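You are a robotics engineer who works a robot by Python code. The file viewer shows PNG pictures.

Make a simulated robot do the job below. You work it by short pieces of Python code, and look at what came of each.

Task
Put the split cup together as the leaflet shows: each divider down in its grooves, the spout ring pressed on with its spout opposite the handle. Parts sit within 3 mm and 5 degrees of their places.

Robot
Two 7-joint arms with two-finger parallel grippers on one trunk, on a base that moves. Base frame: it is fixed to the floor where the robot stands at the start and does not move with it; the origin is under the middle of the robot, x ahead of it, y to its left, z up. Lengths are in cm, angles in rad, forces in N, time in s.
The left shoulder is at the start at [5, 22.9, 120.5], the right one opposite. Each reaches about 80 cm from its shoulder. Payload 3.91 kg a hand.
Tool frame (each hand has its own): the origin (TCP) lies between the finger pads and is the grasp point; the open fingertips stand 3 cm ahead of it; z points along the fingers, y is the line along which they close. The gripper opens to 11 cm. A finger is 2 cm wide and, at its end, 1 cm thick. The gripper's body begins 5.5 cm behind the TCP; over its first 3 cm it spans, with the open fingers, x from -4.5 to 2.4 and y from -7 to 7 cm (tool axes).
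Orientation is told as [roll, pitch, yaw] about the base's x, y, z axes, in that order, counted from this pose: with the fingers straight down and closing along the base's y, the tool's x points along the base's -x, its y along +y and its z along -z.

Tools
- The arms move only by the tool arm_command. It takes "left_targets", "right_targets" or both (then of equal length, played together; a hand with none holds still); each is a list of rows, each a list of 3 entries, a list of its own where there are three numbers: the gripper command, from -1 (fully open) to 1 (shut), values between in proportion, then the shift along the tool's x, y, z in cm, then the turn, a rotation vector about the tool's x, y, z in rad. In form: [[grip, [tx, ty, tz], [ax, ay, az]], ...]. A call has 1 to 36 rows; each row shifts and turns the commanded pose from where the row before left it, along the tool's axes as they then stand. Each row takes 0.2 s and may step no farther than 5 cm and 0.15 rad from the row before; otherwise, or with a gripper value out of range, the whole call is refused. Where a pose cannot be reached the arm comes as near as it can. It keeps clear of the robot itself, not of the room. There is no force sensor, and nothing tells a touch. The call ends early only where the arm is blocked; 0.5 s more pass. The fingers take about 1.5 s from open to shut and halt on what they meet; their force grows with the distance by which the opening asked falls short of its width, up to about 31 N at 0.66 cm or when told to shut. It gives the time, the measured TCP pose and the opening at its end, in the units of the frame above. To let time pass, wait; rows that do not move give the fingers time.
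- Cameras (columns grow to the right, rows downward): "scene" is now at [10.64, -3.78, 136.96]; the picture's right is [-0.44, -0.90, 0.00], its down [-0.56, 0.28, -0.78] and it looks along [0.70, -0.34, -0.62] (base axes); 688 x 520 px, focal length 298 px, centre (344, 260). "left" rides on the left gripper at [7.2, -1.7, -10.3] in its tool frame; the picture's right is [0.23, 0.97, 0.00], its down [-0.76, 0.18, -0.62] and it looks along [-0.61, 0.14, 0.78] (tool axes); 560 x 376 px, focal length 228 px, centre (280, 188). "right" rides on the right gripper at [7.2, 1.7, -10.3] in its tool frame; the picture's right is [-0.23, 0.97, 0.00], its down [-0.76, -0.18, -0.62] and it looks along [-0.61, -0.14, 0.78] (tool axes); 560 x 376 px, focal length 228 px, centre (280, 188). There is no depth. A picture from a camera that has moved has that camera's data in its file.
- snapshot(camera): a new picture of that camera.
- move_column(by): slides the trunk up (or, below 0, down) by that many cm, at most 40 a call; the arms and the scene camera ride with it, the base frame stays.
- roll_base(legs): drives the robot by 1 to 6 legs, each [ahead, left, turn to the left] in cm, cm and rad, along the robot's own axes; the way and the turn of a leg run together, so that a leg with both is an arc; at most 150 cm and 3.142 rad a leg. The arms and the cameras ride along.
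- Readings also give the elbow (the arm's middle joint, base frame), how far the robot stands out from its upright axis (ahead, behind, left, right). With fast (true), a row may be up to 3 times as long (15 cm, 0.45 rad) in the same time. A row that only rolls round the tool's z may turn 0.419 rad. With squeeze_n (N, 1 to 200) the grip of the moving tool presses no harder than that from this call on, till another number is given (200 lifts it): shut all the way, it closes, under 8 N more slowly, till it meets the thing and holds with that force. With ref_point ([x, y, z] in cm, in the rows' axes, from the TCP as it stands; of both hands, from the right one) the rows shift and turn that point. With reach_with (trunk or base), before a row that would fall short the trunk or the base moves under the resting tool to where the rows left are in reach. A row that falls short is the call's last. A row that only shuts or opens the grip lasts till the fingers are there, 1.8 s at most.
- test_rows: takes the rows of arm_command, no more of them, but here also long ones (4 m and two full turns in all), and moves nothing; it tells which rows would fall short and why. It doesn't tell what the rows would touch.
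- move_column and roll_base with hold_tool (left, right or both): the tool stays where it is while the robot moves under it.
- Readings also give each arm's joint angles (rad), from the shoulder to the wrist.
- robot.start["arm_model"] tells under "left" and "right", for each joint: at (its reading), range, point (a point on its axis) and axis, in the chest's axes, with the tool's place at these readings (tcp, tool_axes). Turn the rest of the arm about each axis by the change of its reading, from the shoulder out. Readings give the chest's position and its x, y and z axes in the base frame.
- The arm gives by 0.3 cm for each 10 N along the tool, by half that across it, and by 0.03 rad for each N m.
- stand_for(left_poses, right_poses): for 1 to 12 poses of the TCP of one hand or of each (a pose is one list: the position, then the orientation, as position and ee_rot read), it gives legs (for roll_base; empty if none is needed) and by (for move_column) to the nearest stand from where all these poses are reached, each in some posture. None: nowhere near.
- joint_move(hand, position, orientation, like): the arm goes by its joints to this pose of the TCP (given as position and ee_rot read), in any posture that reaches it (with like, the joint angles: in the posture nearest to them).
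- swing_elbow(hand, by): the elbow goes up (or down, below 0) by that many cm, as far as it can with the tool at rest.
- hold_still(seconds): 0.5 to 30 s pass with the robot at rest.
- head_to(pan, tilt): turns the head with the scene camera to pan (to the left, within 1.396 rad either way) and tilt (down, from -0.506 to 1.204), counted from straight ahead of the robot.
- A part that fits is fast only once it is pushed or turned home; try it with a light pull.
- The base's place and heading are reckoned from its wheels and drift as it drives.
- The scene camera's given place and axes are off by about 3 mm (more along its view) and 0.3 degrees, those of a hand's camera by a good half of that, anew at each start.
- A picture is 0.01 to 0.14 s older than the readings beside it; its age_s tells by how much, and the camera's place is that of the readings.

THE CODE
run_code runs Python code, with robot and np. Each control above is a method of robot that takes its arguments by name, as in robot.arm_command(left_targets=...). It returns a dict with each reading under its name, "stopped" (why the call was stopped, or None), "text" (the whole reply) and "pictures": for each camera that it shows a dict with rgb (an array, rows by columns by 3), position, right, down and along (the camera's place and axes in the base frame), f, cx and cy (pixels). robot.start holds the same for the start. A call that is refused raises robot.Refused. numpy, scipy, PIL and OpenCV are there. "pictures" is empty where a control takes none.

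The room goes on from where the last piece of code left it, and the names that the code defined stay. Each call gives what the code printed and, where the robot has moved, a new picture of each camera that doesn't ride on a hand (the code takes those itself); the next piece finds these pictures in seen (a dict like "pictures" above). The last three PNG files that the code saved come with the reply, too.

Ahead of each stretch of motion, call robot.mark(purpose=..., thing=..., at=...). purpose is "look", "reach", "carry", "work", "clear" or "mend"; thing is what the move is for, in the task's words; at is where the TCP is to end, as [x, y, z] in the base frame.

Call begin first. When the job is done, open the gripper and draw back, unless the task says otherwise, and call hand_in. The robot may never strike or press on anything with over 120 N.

Request:
begin()

```text
The code runs in /workdir/runs/start0.
t: 0.0
left_position: [41.28, -4.89, 119.96]
left_ee_rot: [0.001, 0.001, 0.0]
left_opening: 11.0
left_joint angles: [2.028, 0.082, -1.552, 1.389, -1.131, 1.703, -1.799]
left_elbow: [33.16, 23.38, 134.37]
right_position: [33.95, -34.0, 118.28]
right_ee_rot: [-0.001, 0.0, 0.0]
right_opening: 11.01
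right_joint angles: [-0.082, 2.089, 0.382, 2.044, -0.986, 1.566, -2.546]
right_elbow: [8.35, -49.52, 136.47]
trunk travel left (down, up): [-42.5, 7.8]
robot x, y, heading: [-0.06, -0.01, 0.004]
stands out: [45.9, 29.5, 29.5, 56.9]
chest position: [0.07, -0.01, 120.46]
chest axes: [[1.0, 0.0, 0.0], [0.0, 1.0, 0.0], [0.0, 0.0, 1.0]]
head pan, tilt: [-0.456, 0.675]
at 0 s; pictures: scene
```

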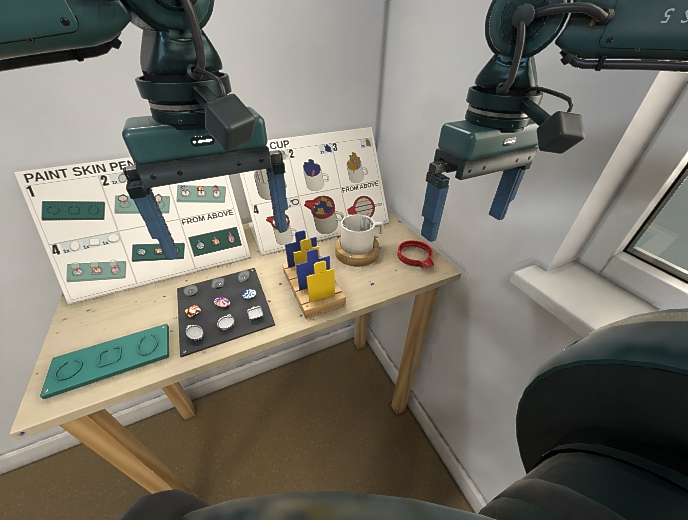

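```python
from PIL import Image
import json
print(robot.start.keys())
print(robot.start['arm_model'])
P={}
for c in ['scene','left','right']:
    r=robot.snapshot(camera=c)
    p=r['pictures'][c]; P[c]=p
    print(c,{k:v for k,v in p.items() if k!='rgb'})
im=Image.fromarray(P['scene']['rgb']).crop((230,110,470,330)).resize((1200,1100),Image.LANCZOS); im.save('a.png')
Image.fromarray(P['left']['rgb']).resize((1120,752),Image.LANCZOS).save('b.png')
Image.fromarray(P['right']['rgb']).resize((1120,752),Image.LANCZOS).save('c.png')
```

```text
dict_keys(['stopped', 'text', 't', 'left_position', 'left_ee_rot', 'left_opening', 'left_joint angles', 'left_elbow', 'right_position', 'right_ee_rot', 'right_opening', 'right_joint angles', 'right_elbow', 'trunk travel left (down, up)', 'robot x, y, heading', 'stands out', 'chest position', 'chest axes', 'head pan, tilt', 'pictures', 'arm_model'])
{'left': {'at': [2.02755, 0.08203, -1.55177, 1.38946, -1.13028, 1.70274, -1.79978], 'range': [[-1.15192, 2.96706], [-0.40143, 2.56563], [-2.56563, 2.56563], [0.03491, 2.51327], [-2.86234, 2.86234], [-2.00713, 2.00713], [-3.00197, 3.00197]], 'point': [[5.0, 16.46, 0.0], [5.0, 22.9, 0.0], [13.32, 23.66, 4.09], [32.86, 23.45, 13.73], [36.76, 14.7, 15.84], [41.36, -4.99, 18.53], [41.36, -4.99, 13.03]], 'axis': [[0.0, -1.0, 0.0], [-0.4411, 0.0, 0.8975], [-0.8944, -0.082, -0.4396], [0.4424, -0.019, -0.8966], [-0.2254, 0.9653, -0.1317], [0.9738, 0.2274, 0.0001], [-0.0001, 0.0002, 1.0]], 'slides': [False, False, False, False, False, False, False], 'tcp': [41.36, -4.99, -0.47], 'tool_axes': [[-1.0, -0.0004, -0.0001], [-0.0004, 1.0, -0.0002], [0.0001, -0.0002, -1.0]]}, 'right': {'at': [-0.08221, 2.08829, 0.3831, 2.04396, -0.98646, 1.56608, -2.54591], 'range': [[-1.15192, 2.96706], [-0.40143, 2.56563],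 [-2.56563, 2.56563], [0.03491, 2.51327], [-2.86234, 2.86234], [-2.00713, 2.00713], [-3.00197, 3.00197]], 'point': [[5.0, -16.46, 0.0], [5.0, -22.9, 0.0], [5.38, -30.98, 4.59], [8.16, -49.47, 15.78], [17.05, -45.47, 16.84], [33.94, -34.03, 16.75], [33.94, -34.03, 11.25]], 'axis': [[0.0, -1.0, 0.0], [-0.9966, 0.0, 0.0822], [0.0406, -0.8691, 0.493], [-0.3062, 0.4589, 0.8341], [0.828, 0.5607, -0.0044], [-0.5607, 0.828, -0.0001], [0.0003, 0.0001, -1.0]], 'slides': [False, False, False, False, False, False, False], 'tcp': [33.95, -34.03, -2.25], 'tool_axes': [[-1.0, 0.0005, -0.0003], [0.0005, 1.0, 0.0001], [0.0003, 0.0001, -1.0]]}}
scene {'position': array([ 10.64,  -3.78, 136.96]), 'right': array([-0.4404, -0.8978,  0.    ]), 'down': array([-0.561 ,  0.2751, -0.7808]), 'along': array([ 0.701 , -0.3438, -0.6248]), 'f': 297.5, 'cx': 344.0, 'cy': 260.0, 'age_s': 0.029}
left {'position': array([ 34.13,  -6.63, 130.44]), 'right': array([-2.272e-01,  9.739e-01, -8.000e-04]), 'down': array([0.7613, 0.1781, 0.6235]), 'along': array([ 0.6073,  0.141 , -0.7818]), 'f': 227.7, 'cx': 280.0, 'cy': 188.0, 'age_s': 0.045}
right {'position': array([ 26.59, -32.45, 128.57]), 'right': array([ 0.2271,  0.9738, -0.    ]), 'down': array([ 0.761 , -0.1775,  0.624 ]), 'along': array([ 0.6078, -0.1417, -0.7814]), 'f': 227.7, 'cx': 280.0, 'cy': 188.0, 'age_s': 0.03}
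at 0 s; pictures: a.png, b.png, c.png
```

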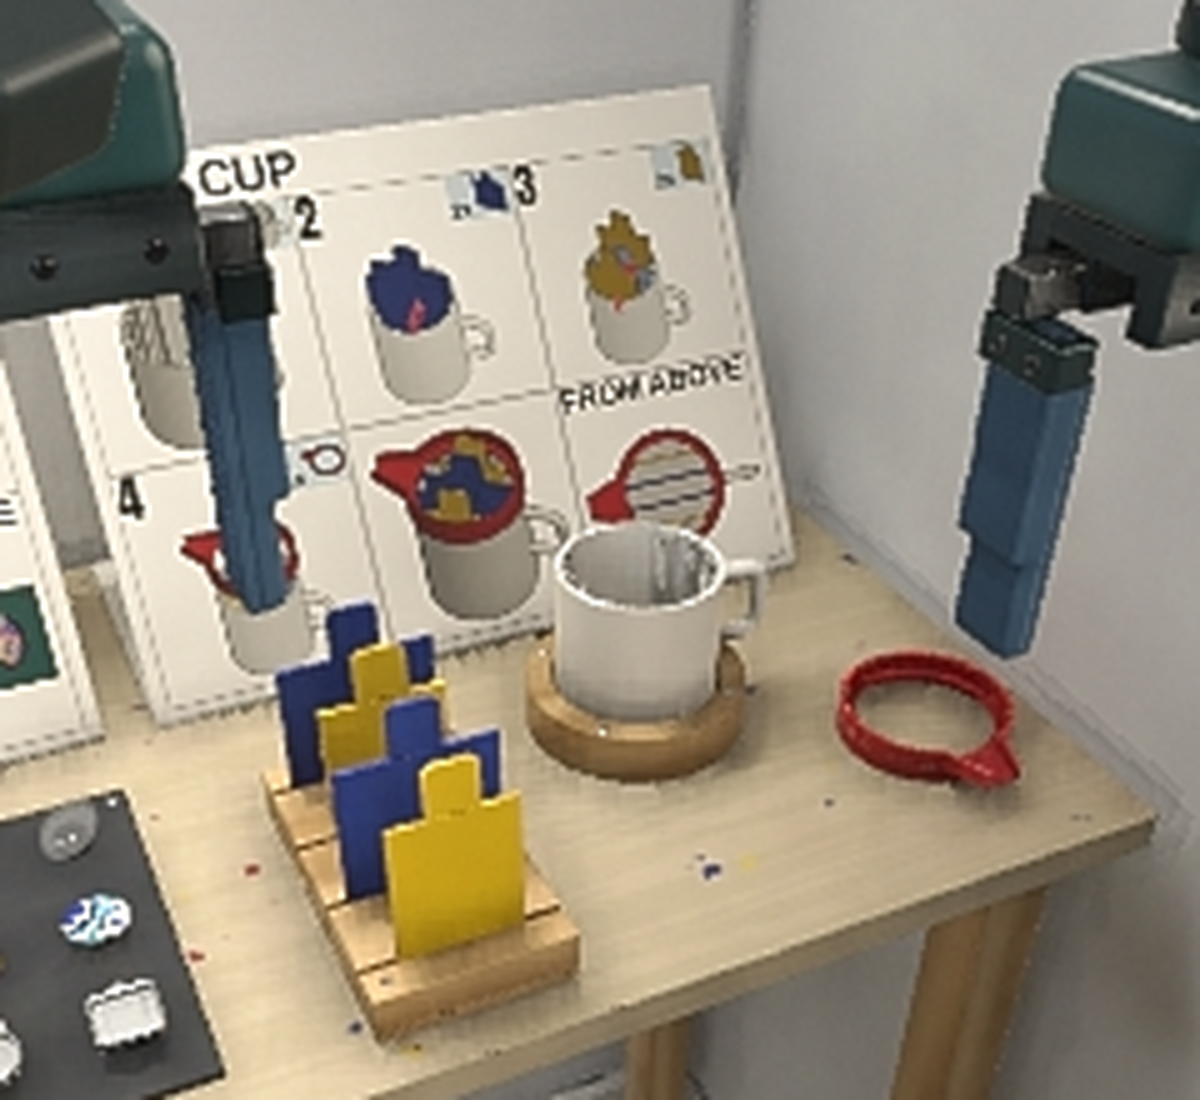

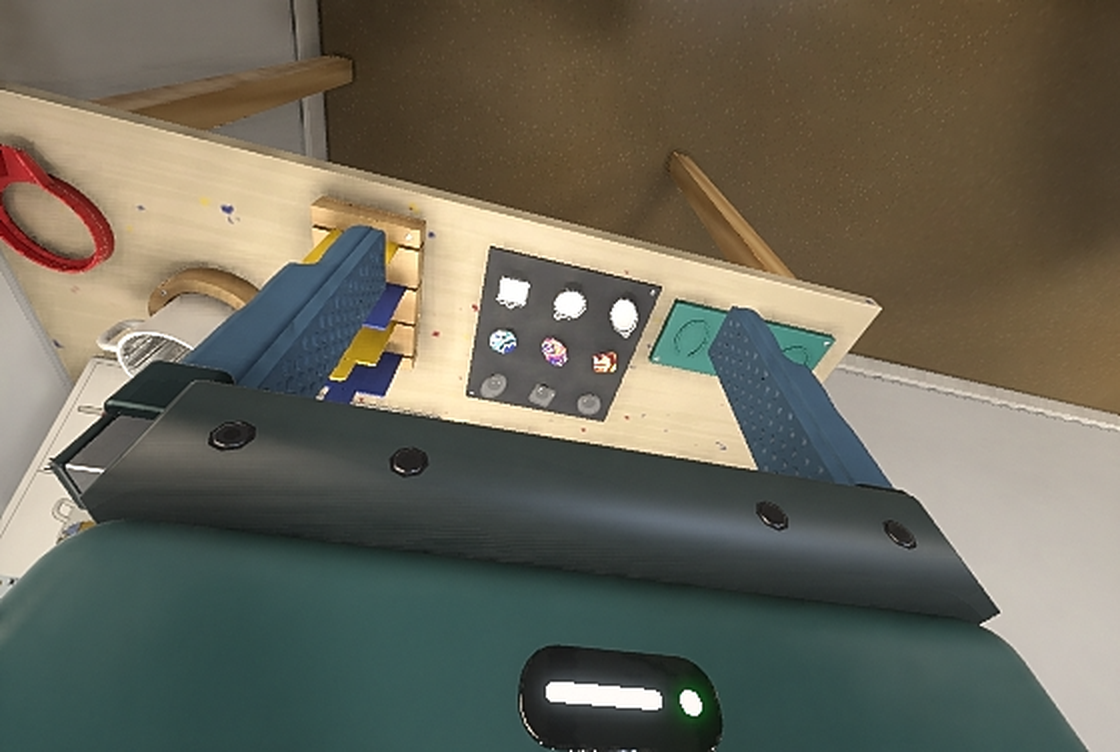

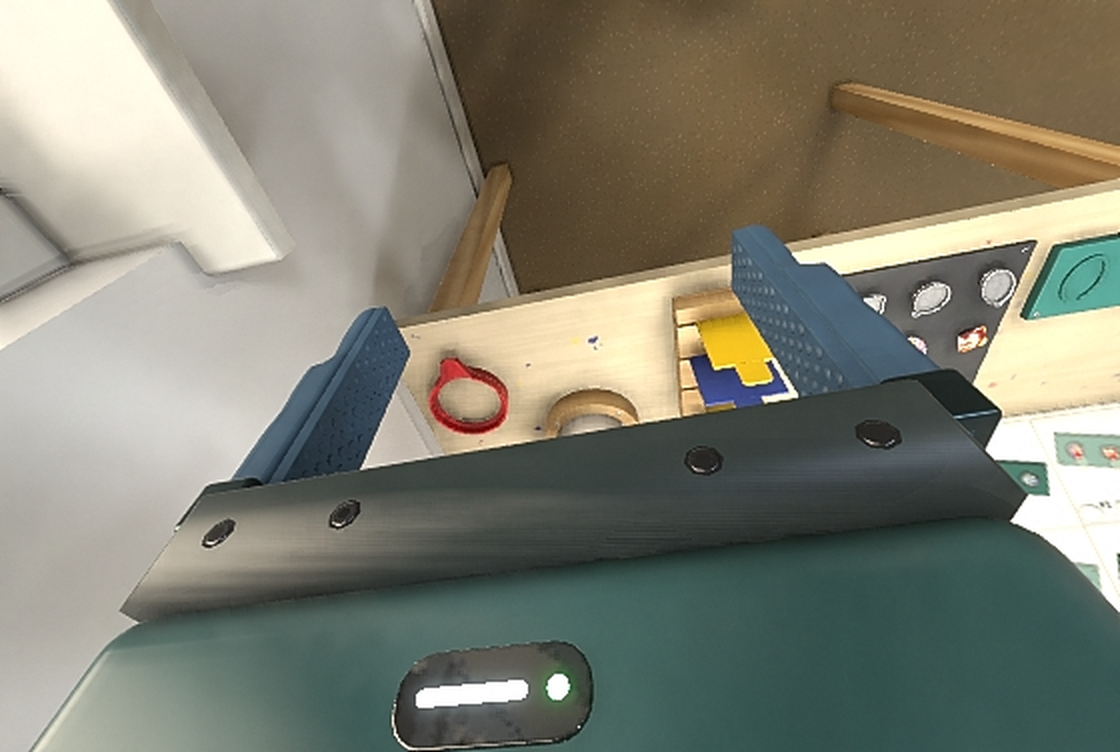

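```python
import cv2
from scipy.spatial.transform import Rotation as Rot
from PIL import ImageDraw
def ray(p,u,v):
    d=np.array(p['along'])+np.array(p['right'])*(u-p['cx'])/p['f']+np.array(p['down'])*(v-p['cy'])/p['f']
    return np.array(p['position'],float),d/np.linalg.norm(d)
def proj(p,X):
    d=np.asarray(X,float)-p['position']
    z=d@p['along']
    return np.stack([p['cx']+p['f']*(d@p['right'])/z,p['cy']+p['f']*(d@p['down'])/z],-1)
def onz(p,u,v,z):
    o,d=ray(p,u,v); return o+d*(z-o[2])/d[2]
def tri(obs):
    A=np.zeros((3,3));b=np.zeros(3)
    for p,u,v in obs:
        o,d=ray(p,u,v);M=np.eye(3)-np.outer(d,d);A+=M;b+=M@o
    X=np.linalg.solve(A,b)
    return X,[np.round(proj(p,X)-[u,v],1) for p,u,v in obs]
def crop(p,box,s,name,pts=None,grid=10,lines=None,gam=1.0):
    rgb=p['rgb']
    if gam!=1.0: rgb=(255*(rgb/255.)**gam).astype(np.uint8)
    im=Image.fromarray(rgb).crop(box).resize(((box[2]-box[0])*s,(box[3]-box[1])*s),Image.BICUBIC)
    d=ImageDraw.Draw(im)
    if grid:
        for u in range((box[0]//grid+1)*grid,box[2],grid):
            x=(u-box[0])*s; d.line([x,0,x,8],fill=(255,0,255)); d.text((x+2,8),str(u),fill=(255,0,255))
        for v in range((box[1]//grid+1)*grid,box[3],grid):
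            y=(v-box[1])*s; d.line([0,y,8,y],fill=(255,0,255)); d.text((10,y-5),str(v),fill=(255,0,255))
    if pts is not None:
        for u,v in np.reshape(pts,(-1,2)):
            x=(u-box[0])*s;y=(v-box[1])*s; d.ellipse([x-1.5,y-1.5,x+1.5,y+1.5],fill=(0,255,0))
    if lines is not None:
        for L in lines:
            d.line([((u-box[0])*s,(v-box[1])*s) for u,v in L],fill=(0,255,0))
    im.save(name)
P0=P
crop(P['scene'],(275,200,445,325),7,'a.png')
crop(P['left'],(0,60,230,215),5,'b.png')
crop(P['right'],(190,135,410,230),6,'c.png')
```

```text
at 0 s; pictures: a.png, b.png, c.png
```

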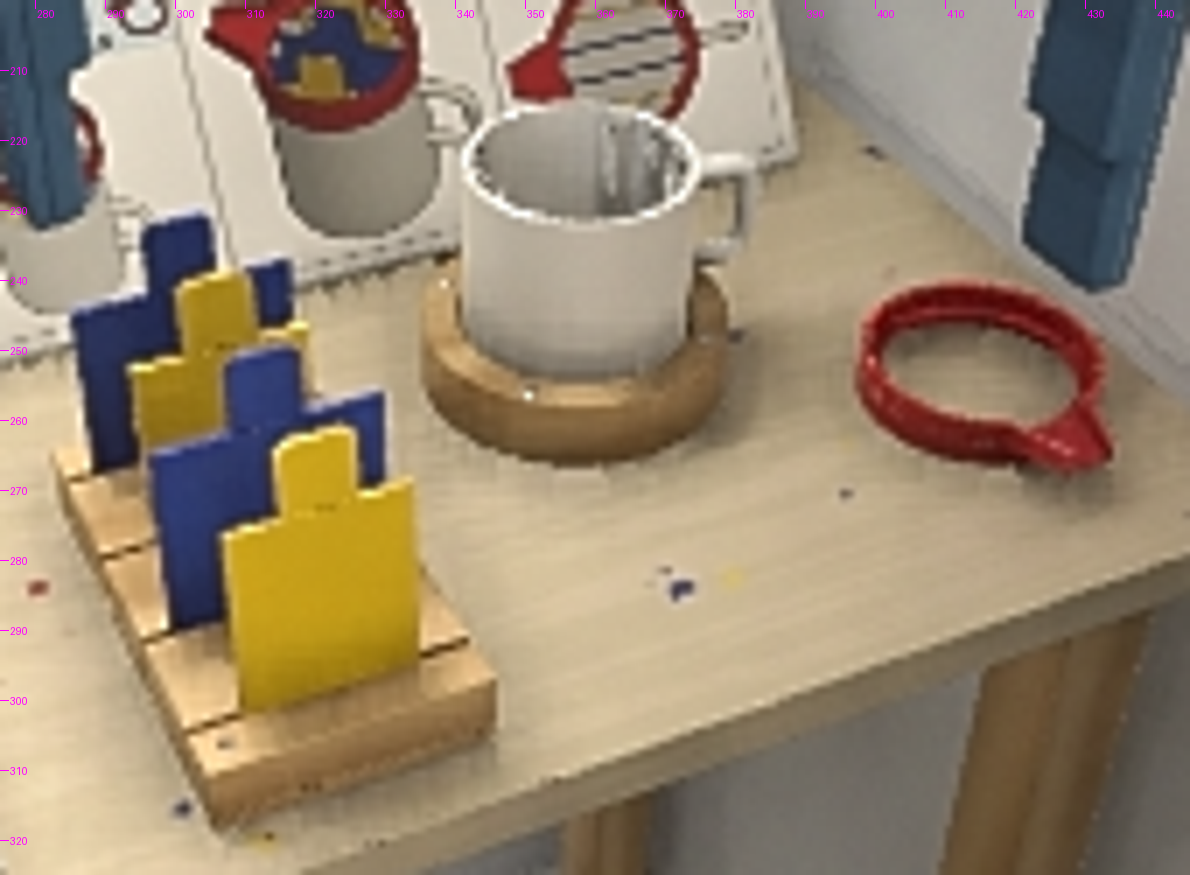

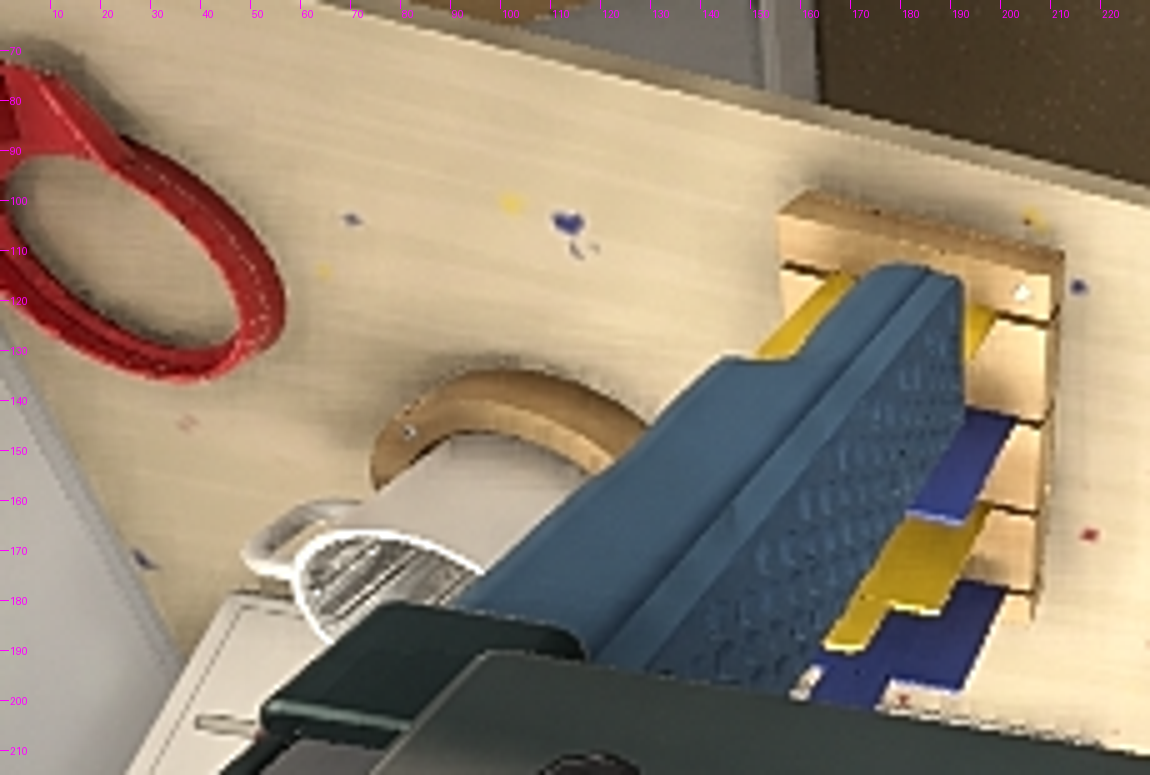

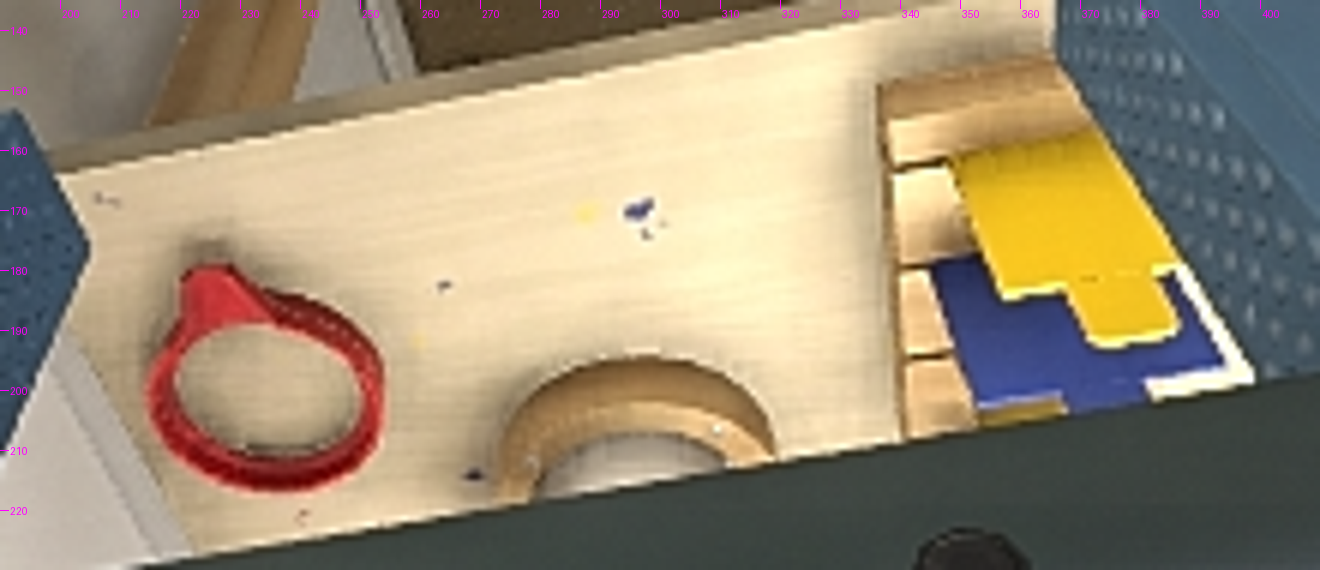

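```python
S,L,R=P['scene'],P['left'],P['right']
def c(x0,y0,s): return lambda x,y:(x0+x/s,y0+y/s)
cs,cl,cr=c(275,200,7),c(0,60,5),c(190,135,6)
print('blue spot',tri([(S,*cs(681,589)),(L,*cl(568,222)),(R,*cr(638,210))]))
print('small spot',tri([(S,*cs(846,493)),(L,*cl(351,219)),(R,*cr(444,286))]))
print('spot rack',tri([(S,*cs(182,808)),(L,*cl(1078,287))]))
print('red',tri([(S,*cs(38,588)),(L,*cl(1089,535))]))
print('rack top front right',tri([(S,*cs(495,680)),(L,*cl(779,213)),(R,*cr(888,122))]))
print('y1 right top',tri([(S,*cs(413,479)),(R,*cr(1001,299))]))
print('y1 tab right',tri([(S,*cs(354,427)),(R,*cr(1093,348))]))
print('y1 tab left',tri([(S,*cs(273,438)),(R,*cr(1180,334))]))
print('y1 left top',tri([(S,*cs(221,533)),(R,*cr(1183,267))]))
print('b1 left top',tri([(S,*cs(150,455)),(L,*cl(963,522)),(R,*cr(1252,380))]))
print('y2 left top',tri([(S,*cs(131,369)),(L,*cl(940,612))]))
print('b2 left top',tri([(S,*cs(72,316)),(L,*cl(963,690))]))
print('y2 tab left top',tri([(S,*cs(175,283)),(L,*cl(862,651))]))
print('holder screw', tri([(S,*cs(529,394)),(R,*cr(718,430))]))
print('spout tip', tri([(S,*cs(1090,460)),(R,*cr(208,268))]))
print('handle',tri([(S,*cs(748,163)),(L,*cl(248,560))]))
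```

```text
blue spot (array([ 56.75892698, -35.21975275,  84.60713993]), [array([2.8, 0.8]), array([1.7, 1.4]), array([1.5, 0.9])])
small spot (array([ 58.4771821 , -43.49448598,  84.79262365]), [array([2.5, 0.6]), array([1.6, 1.3]), array([1.5, 0.8])])
spot rack (array([ 53.55124888, -14.7232806 ,  86.93513379]), [array([ 1.5, -0.7]), array([1.9, 0.3])])
red (array([ 65.12135519, -13.57693759,  87.01759234]), [array([ 1.4, -0.5]), array([1.6, 0.3])])
rack top front right (array([ 53.3751587 , -25.89135752,  87.15038456]), [array([2.8, 1.1]), array([1.4, 1.5]), array([1.5, 1. ])])
y1 right top (array([ 56.51295312, -24.03026818,  94.05652893]), [array([0.9, 1.5]), array([0.8, 1.8])])
y1 tab right (array([ 56.53523553, -22.07290176,  96.92177895]), [array([0.7, 1.3]), array([0.7, 1.6])])
y1 tab left (array([ 56.56205315, -19.54488498,  97.1764846 ]), [array([1.1, 2. ]), array([1.1, 2.5])])
y1 left top (array([ 57.4874937 , -17.95352022,  93.17289847]), [array([1.3, 2.2]), array([1.3, 2.6])])
b1 left top (array([ 59.67972197, -16.74314096,  95.71517678]), [array([1.7, 0.2]), array([1.1, 1.5]), array([ 0.6, -0.4])])
y2 left top (array([ 62.2917389 , -17.0262447 ,  97.38918375]), [array([ 1. , -0.5]), array([1.4, 0. ])])
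b2 left top (array([ 66.26955053, -16.31977577,  97.08352973]), [array([ 1. , -0.5]), array([1.4, 0. ])])
y2 tab left top (array([ 62.04787913, -18.67715172, 100.35357882]), [array([ 1. , -0.7]), array([ 1.6, -0.1])])
holder screw (array([ 67.84124037, -34.08227535,  86.07191152]), [array([0.7, 1.2]), array([0.6, 1.4])])
spout tip (array([ 55.48583234, -52.38779763,  85.17864781]), [array([1.6, 1.3]), array([1.4, 1.8])])
handle (array([ 67.57872233, -43.1121589 ,  95.02796152]), [array([ 0.4, -0.7]), array([ 1.4, -0.5])])
at 0 s; pictures: none, as the robot has not moved
```

```python
zt=85.3
for n,(u,v) in dict(tabFL=(10,432),tabFR=(461,272),tabBR=(392,212),leafBL=(262,254),leafBR=(388,222),holder_front=(357,266)).items():
    print(n,onz(S,u,v,zt).round(1))
for n,(u,v) in dict(legFR=(398,412),legBR=(359,348),legBL=(188,417),wallfloor1=(470,512),wallfloor2=(372,345),backwall=(100,447),backwall2=(340,340)).items():
    print(n,onz(S,u,v,0).round(1))
print('sill corner',tri([(S,512,277),(R,145,127)]))
print('sill corner b',tri([(S,537,265),(R,103,137)]))
print('leg',tri([(S,398,412),(R,250,84),(L,175,33)]))
print('cup rim centre', [onz(S,*cs(581,161),z).round(1) for z in (94,95,96,97)])
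crop(S,(440,60,688,400),3,'a.png',grid=20)
crop(R,(0,0,280,260),4,'b.png',grid=20)
for yaw in (np.pi/2,-np.pi/2):
    poses=[[57,-21,97,0,0,yaw],[67,-20,98,0,0,yaw],[67,-20,112,0,0,yaw],[69,-36,112,0,0,yaw],[69,-36,98,0,0,yaw],[61,-51,88,0,0,yaw]]
    print(yaw,robot.stand_for(right_poses=poses)['text'])
    print(yaw,robot.stand_for(left_poses=poses)['text'])
```

```text
tabFL [52.5 35.7 85.3]
tabFR [ 50.4 -57.8  85.3]
tabBR [ 85.3 -59.   85.3]
leafBL [ 81.4 -12.4  85.3]
leafBR [ 80.3 -54.1  85.3]
holder_front [ 64.7 -34.2  85.3]
legFR [ 55.4 -52.8   0. ]
legBR [ 92.7 -53.    0. ]
legBL [94.6 32.2  0. ]
wallfloor1 [ 14.8 -56.1   0. ]
wallfloor2 [ 91.3 -60.3   0. ]
backwall [97.8 65.6  0. ]
backwall2 [101.9 -46.1   0. ]
sill corner (array([ 36.20314478, -55.41791286,  95.78306457]), [array([2.1, 0.5]), array([2.6, 1.5])])
sill corner b (array([ 35.65336579, -61.31135048,  97.34506994]), [array([1.8, 0.1]), array([2.5, 1. ])])
leg (array([ 56.5297958 , -55.70565075,  -6.78892976]), [array([2.2, 1.6]), array([1.6, 1. ]), array([-0.4,  0.7])])
cup rim centre [array([ 71.7, -38. ,  94. ]), array([ 70.3, -37.2,  95. ]), array([ 68.9, -36.4,  96. ]), array([ 67.4, -35.6,  97. ])]
1.5707963267948966 legs: [[22.5, 0.0, 0.0]]
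by: 0.0
1.5707963267948966 legs: [[7.5, -22.5, 0.0], [0.0, 0.0, -1.047]]
by: 0.0
-1.5707963267948966 legs: [[22.5, 0.0, 0.0]]
by: 0.0
-1.5707963267948966 legs: [[7.5, -22.5, 0.0], [0.0, 0.0, -1.047]]
by: 0.0
at 0 s; pictures: scene, a.png, b.png
```

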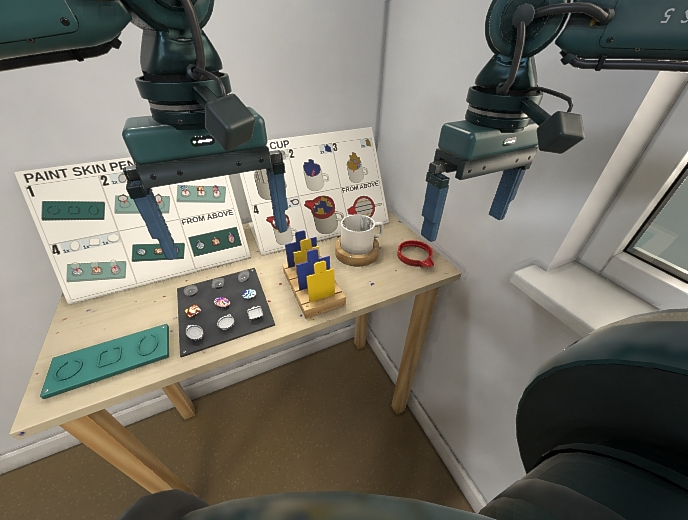

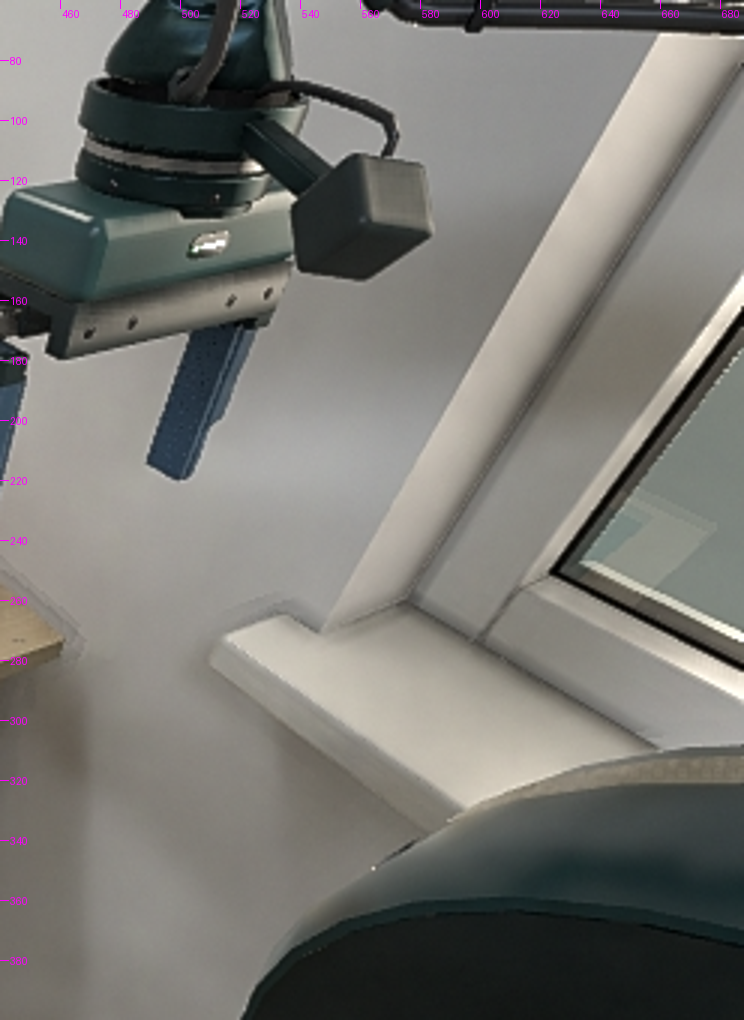

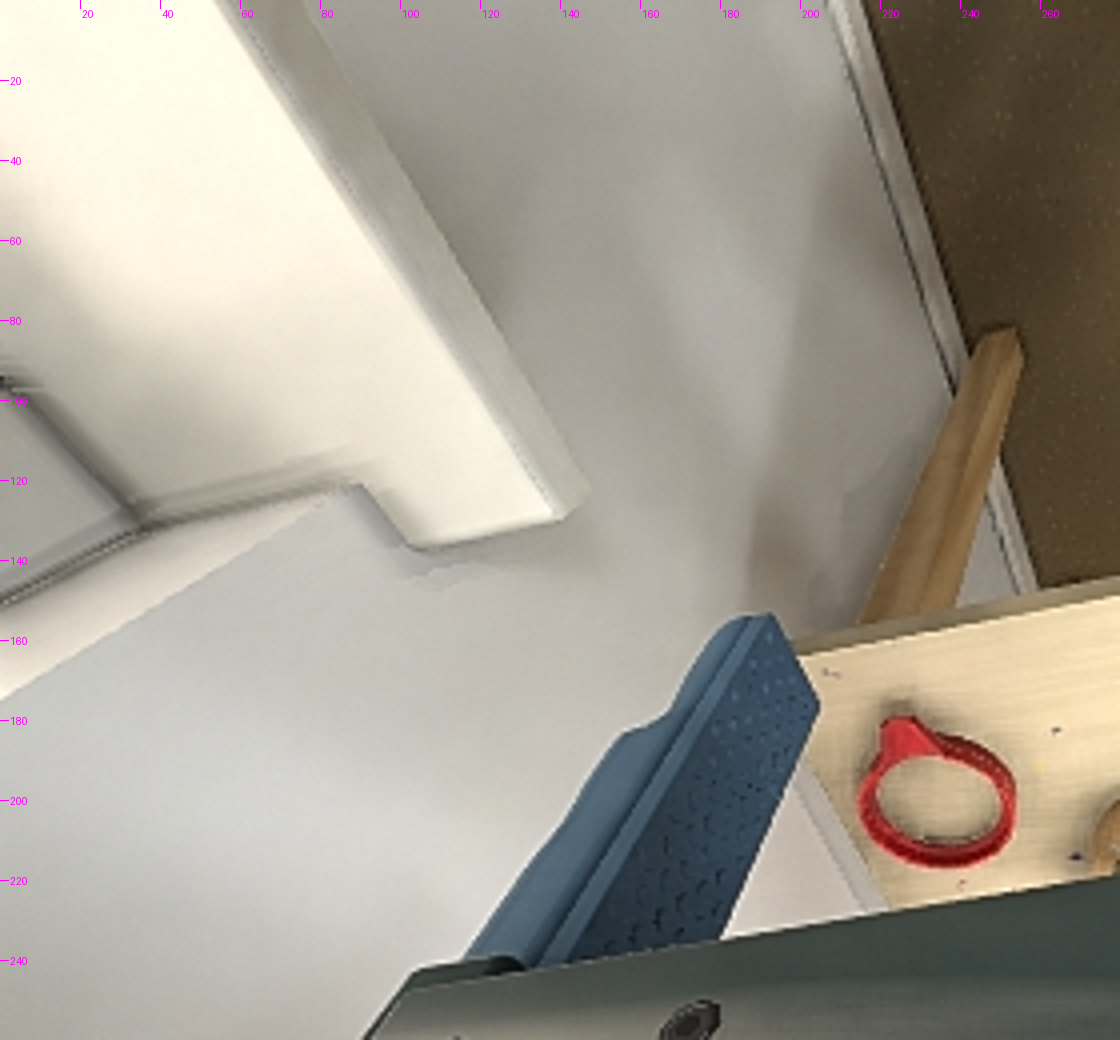

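```python
robot.mark(purpose="reach",thing="dividers and split cup",at=[54,-27,118.3])
r=robot.roll_base(legs=[[20,7,0]])
print(r['text'])
```

```text
t: 1.9
left_position: [61.74, 1.85, 120.02]
left_ee_rot: [0.0, 0.001, -0.002]
left_opening: 11.0
left_joint angles: [2.028, 0.082, -1.552, 1.389, -1.131, 1.703, -1.799]
left_elbow: [53.42, 30.32, 134.44]
right_position: [54.18, -27.23, 118.16]
right_ee_rot: [0.0, 0.0, -0.002]
right_opening: 11.01
right_joint angles: [-0.082, 2.089, 0.382, 2.044, -0.986, 1.566, -2.546]
right_elbow: [28.16, -42.48, 136.4]
trunk travel left (down, up): [-42.5, 7.8]
robot x, y, heading: [20.42, 6.86, -0.004]
stands out: [45.9, 29.5, 29.5, 56.9]
chest position: [20.33, 6.91, 120.48]
chest axes: [[1.0, -0.003, -0.0006], [0.003, 1.0, -0.0002], [0.0006, 0.0002, 1.0]]
head pan, tilt: [-0.456, 0.675]
at 2 s; pictures: scene
```

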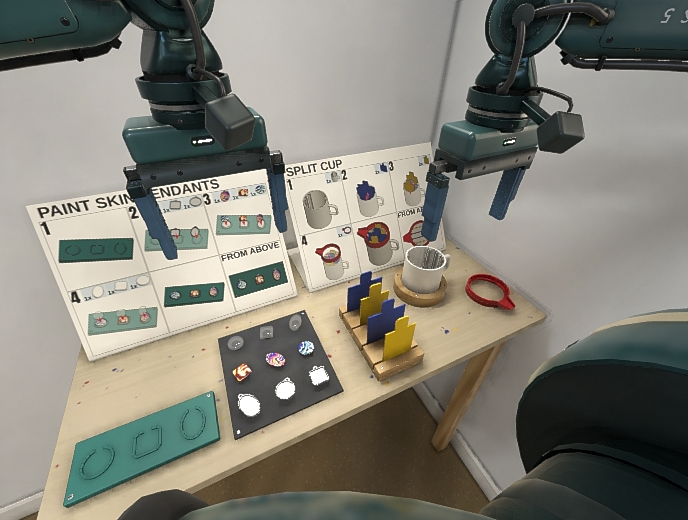

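```python
def snap(cam,n=4):
    ps=[robot.snapshot(camera=cam)['pictures'][cam] for _ in range(n)]
    p=dict(ps[-1]); p['f32']=np.mean([q['rgb'].astype(np.float32) for q in ps],0); p['rgb']=np.round(p['f32']).astype(np.uint8)
    return p
S1,L1,R1=snap('scene'),snap('left'),snap('right')
crop(S1,(280,140,455,295),7,'a.png')
crop(S1,(330,235,525,390),6,'b.png')
crop(R1,(130,0,430,240),4,'c.png',grid=20)
```

```text
at 2 s; pictures: a.png, b.png, c.png
```

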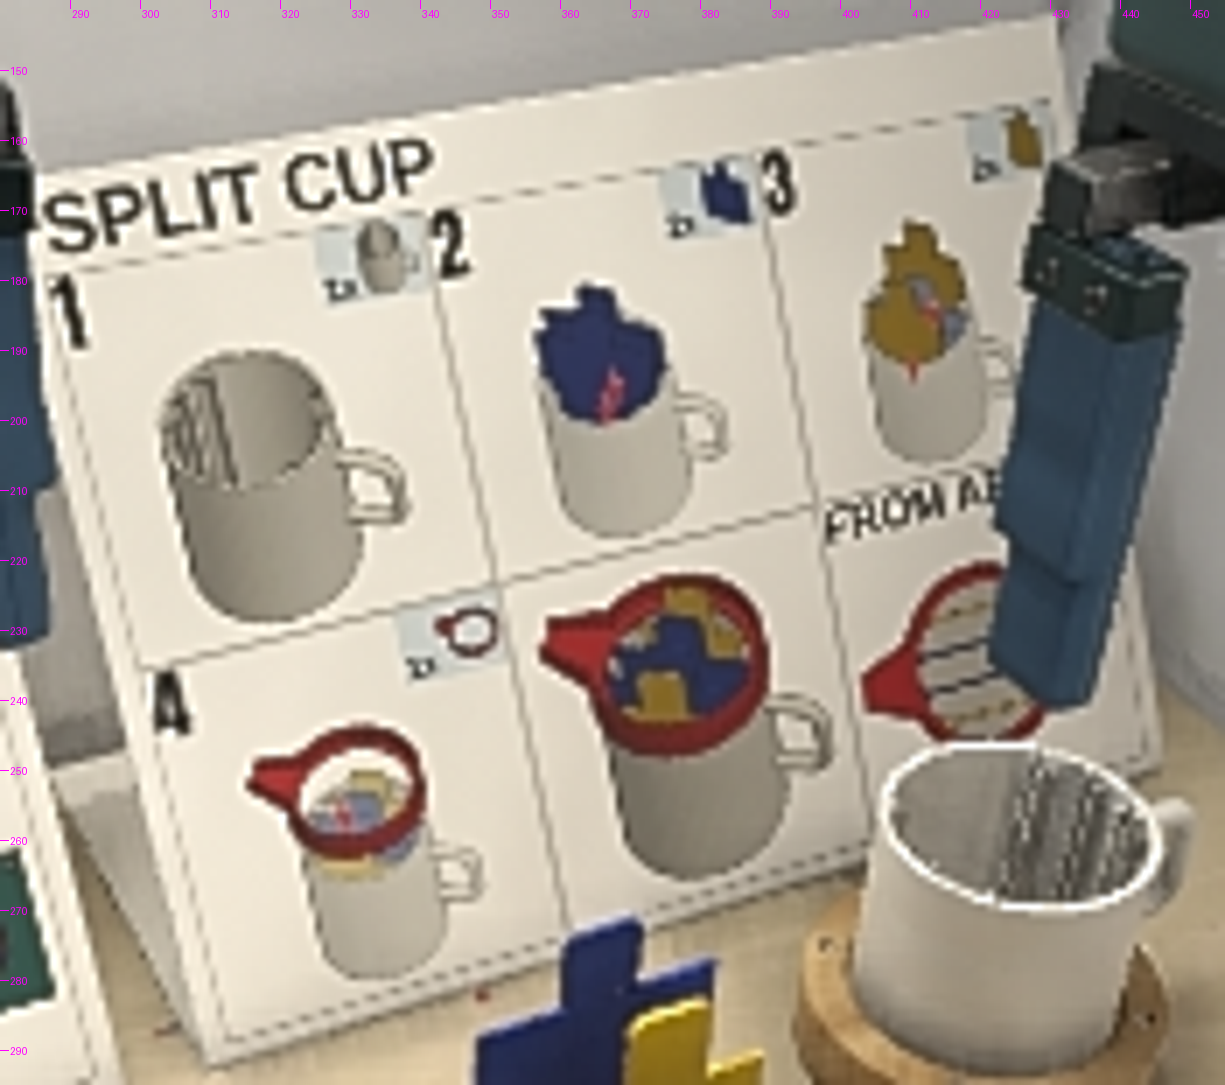

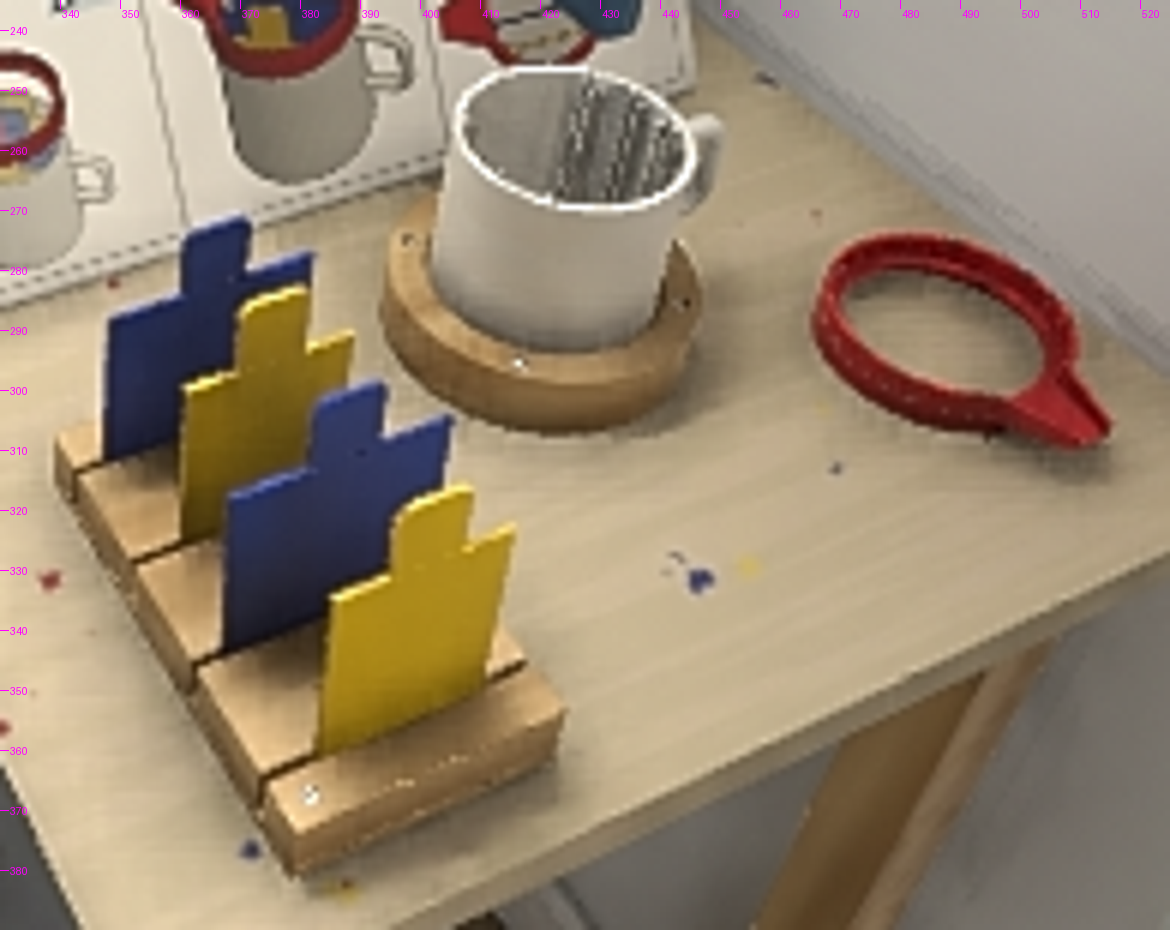

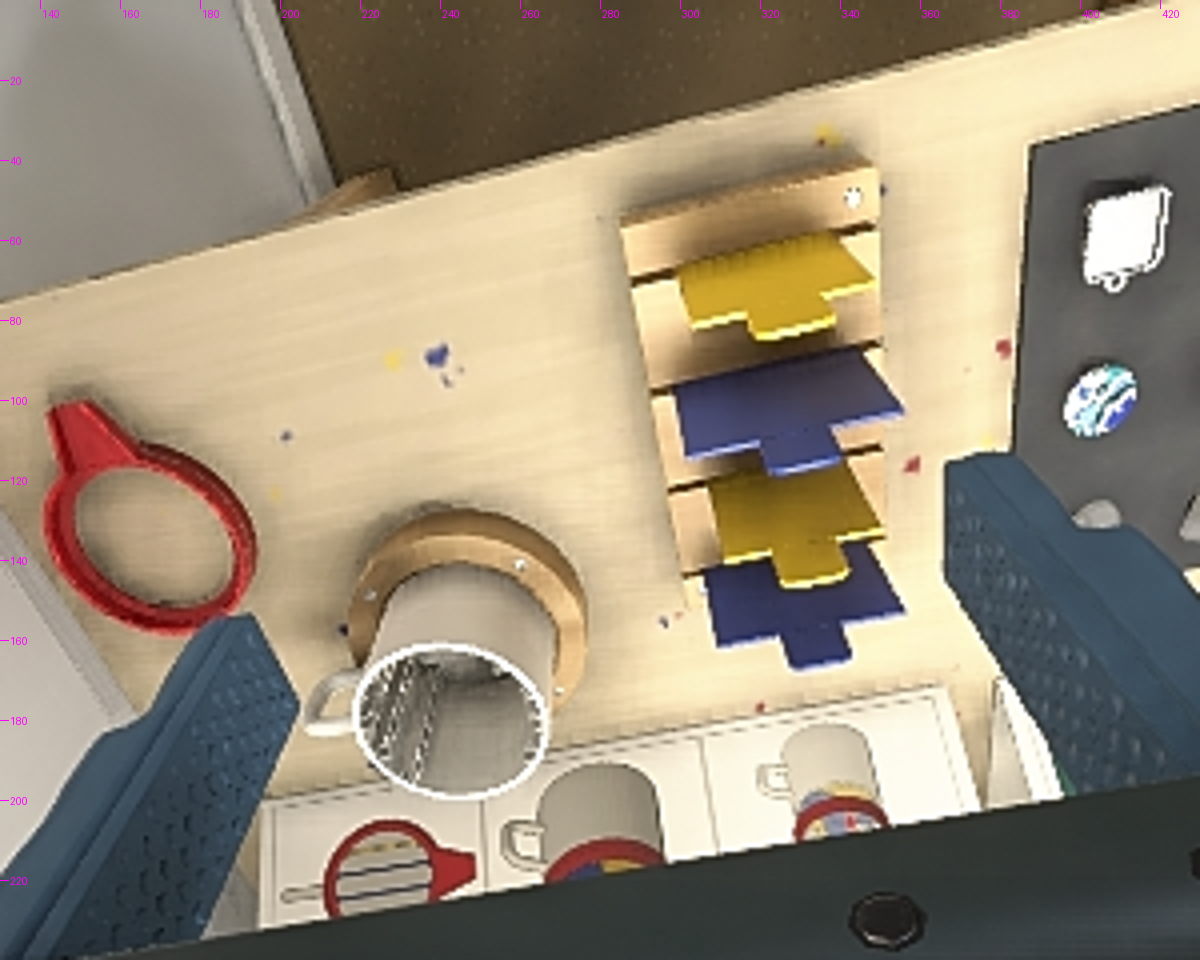

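```python
crop(R1,(280,35,365,175),8,'a.png')
crop(R1,(200,120,285,205),12,'b.png',gam=1.5)
crop(L1,(0,0,280,200),4,'c.png',grid=20)
for p in (S1,L1,R1): print({k:v for k,v in p.items() if k not in('rgb','f32')})
```

```text
{'position': array([ 30.94,   3.13, 136.95]), 'right': array([-4.430e-01, -8.965e-01,  4.000e-04]), 'down': array([-0.5607,  0.2767, -0.7805]), 'along': array([ 0.6996, -0.346 , -0.6252]), 'f': 297.5, 'cx': 344.0, 'cy': 260.0, 'age_s': 0.046}
{'position': array([ 54.25,   0.17, 130.3 ]), 'right': array([-2.244e-01,  9.745e-01,  3.000e-04]), 'down': array([0.762 , 0.1752, 0.6234]), 'along': array([ 0.6074,  0.1401, -0.7819]), 'f': 227.7, 'cx': 280.0, 'cy': 188.0, 'age_s': 0.029}
{'position': array([ 46.79, -25.55, 128.65]), 'right': array([ 0.2318,  0.9727, -0.0016]), 'down': array([ 0.7623, -0.1807,  0.6216]), 'along': array([ 0.6043, -0.1453, -0.7834]), 'f': 227.7, 'cx': 280.0, 'cy': 188.0, 'age_s': 0.047}
at 2 s; pictures: a.png, b.png, c.png
```

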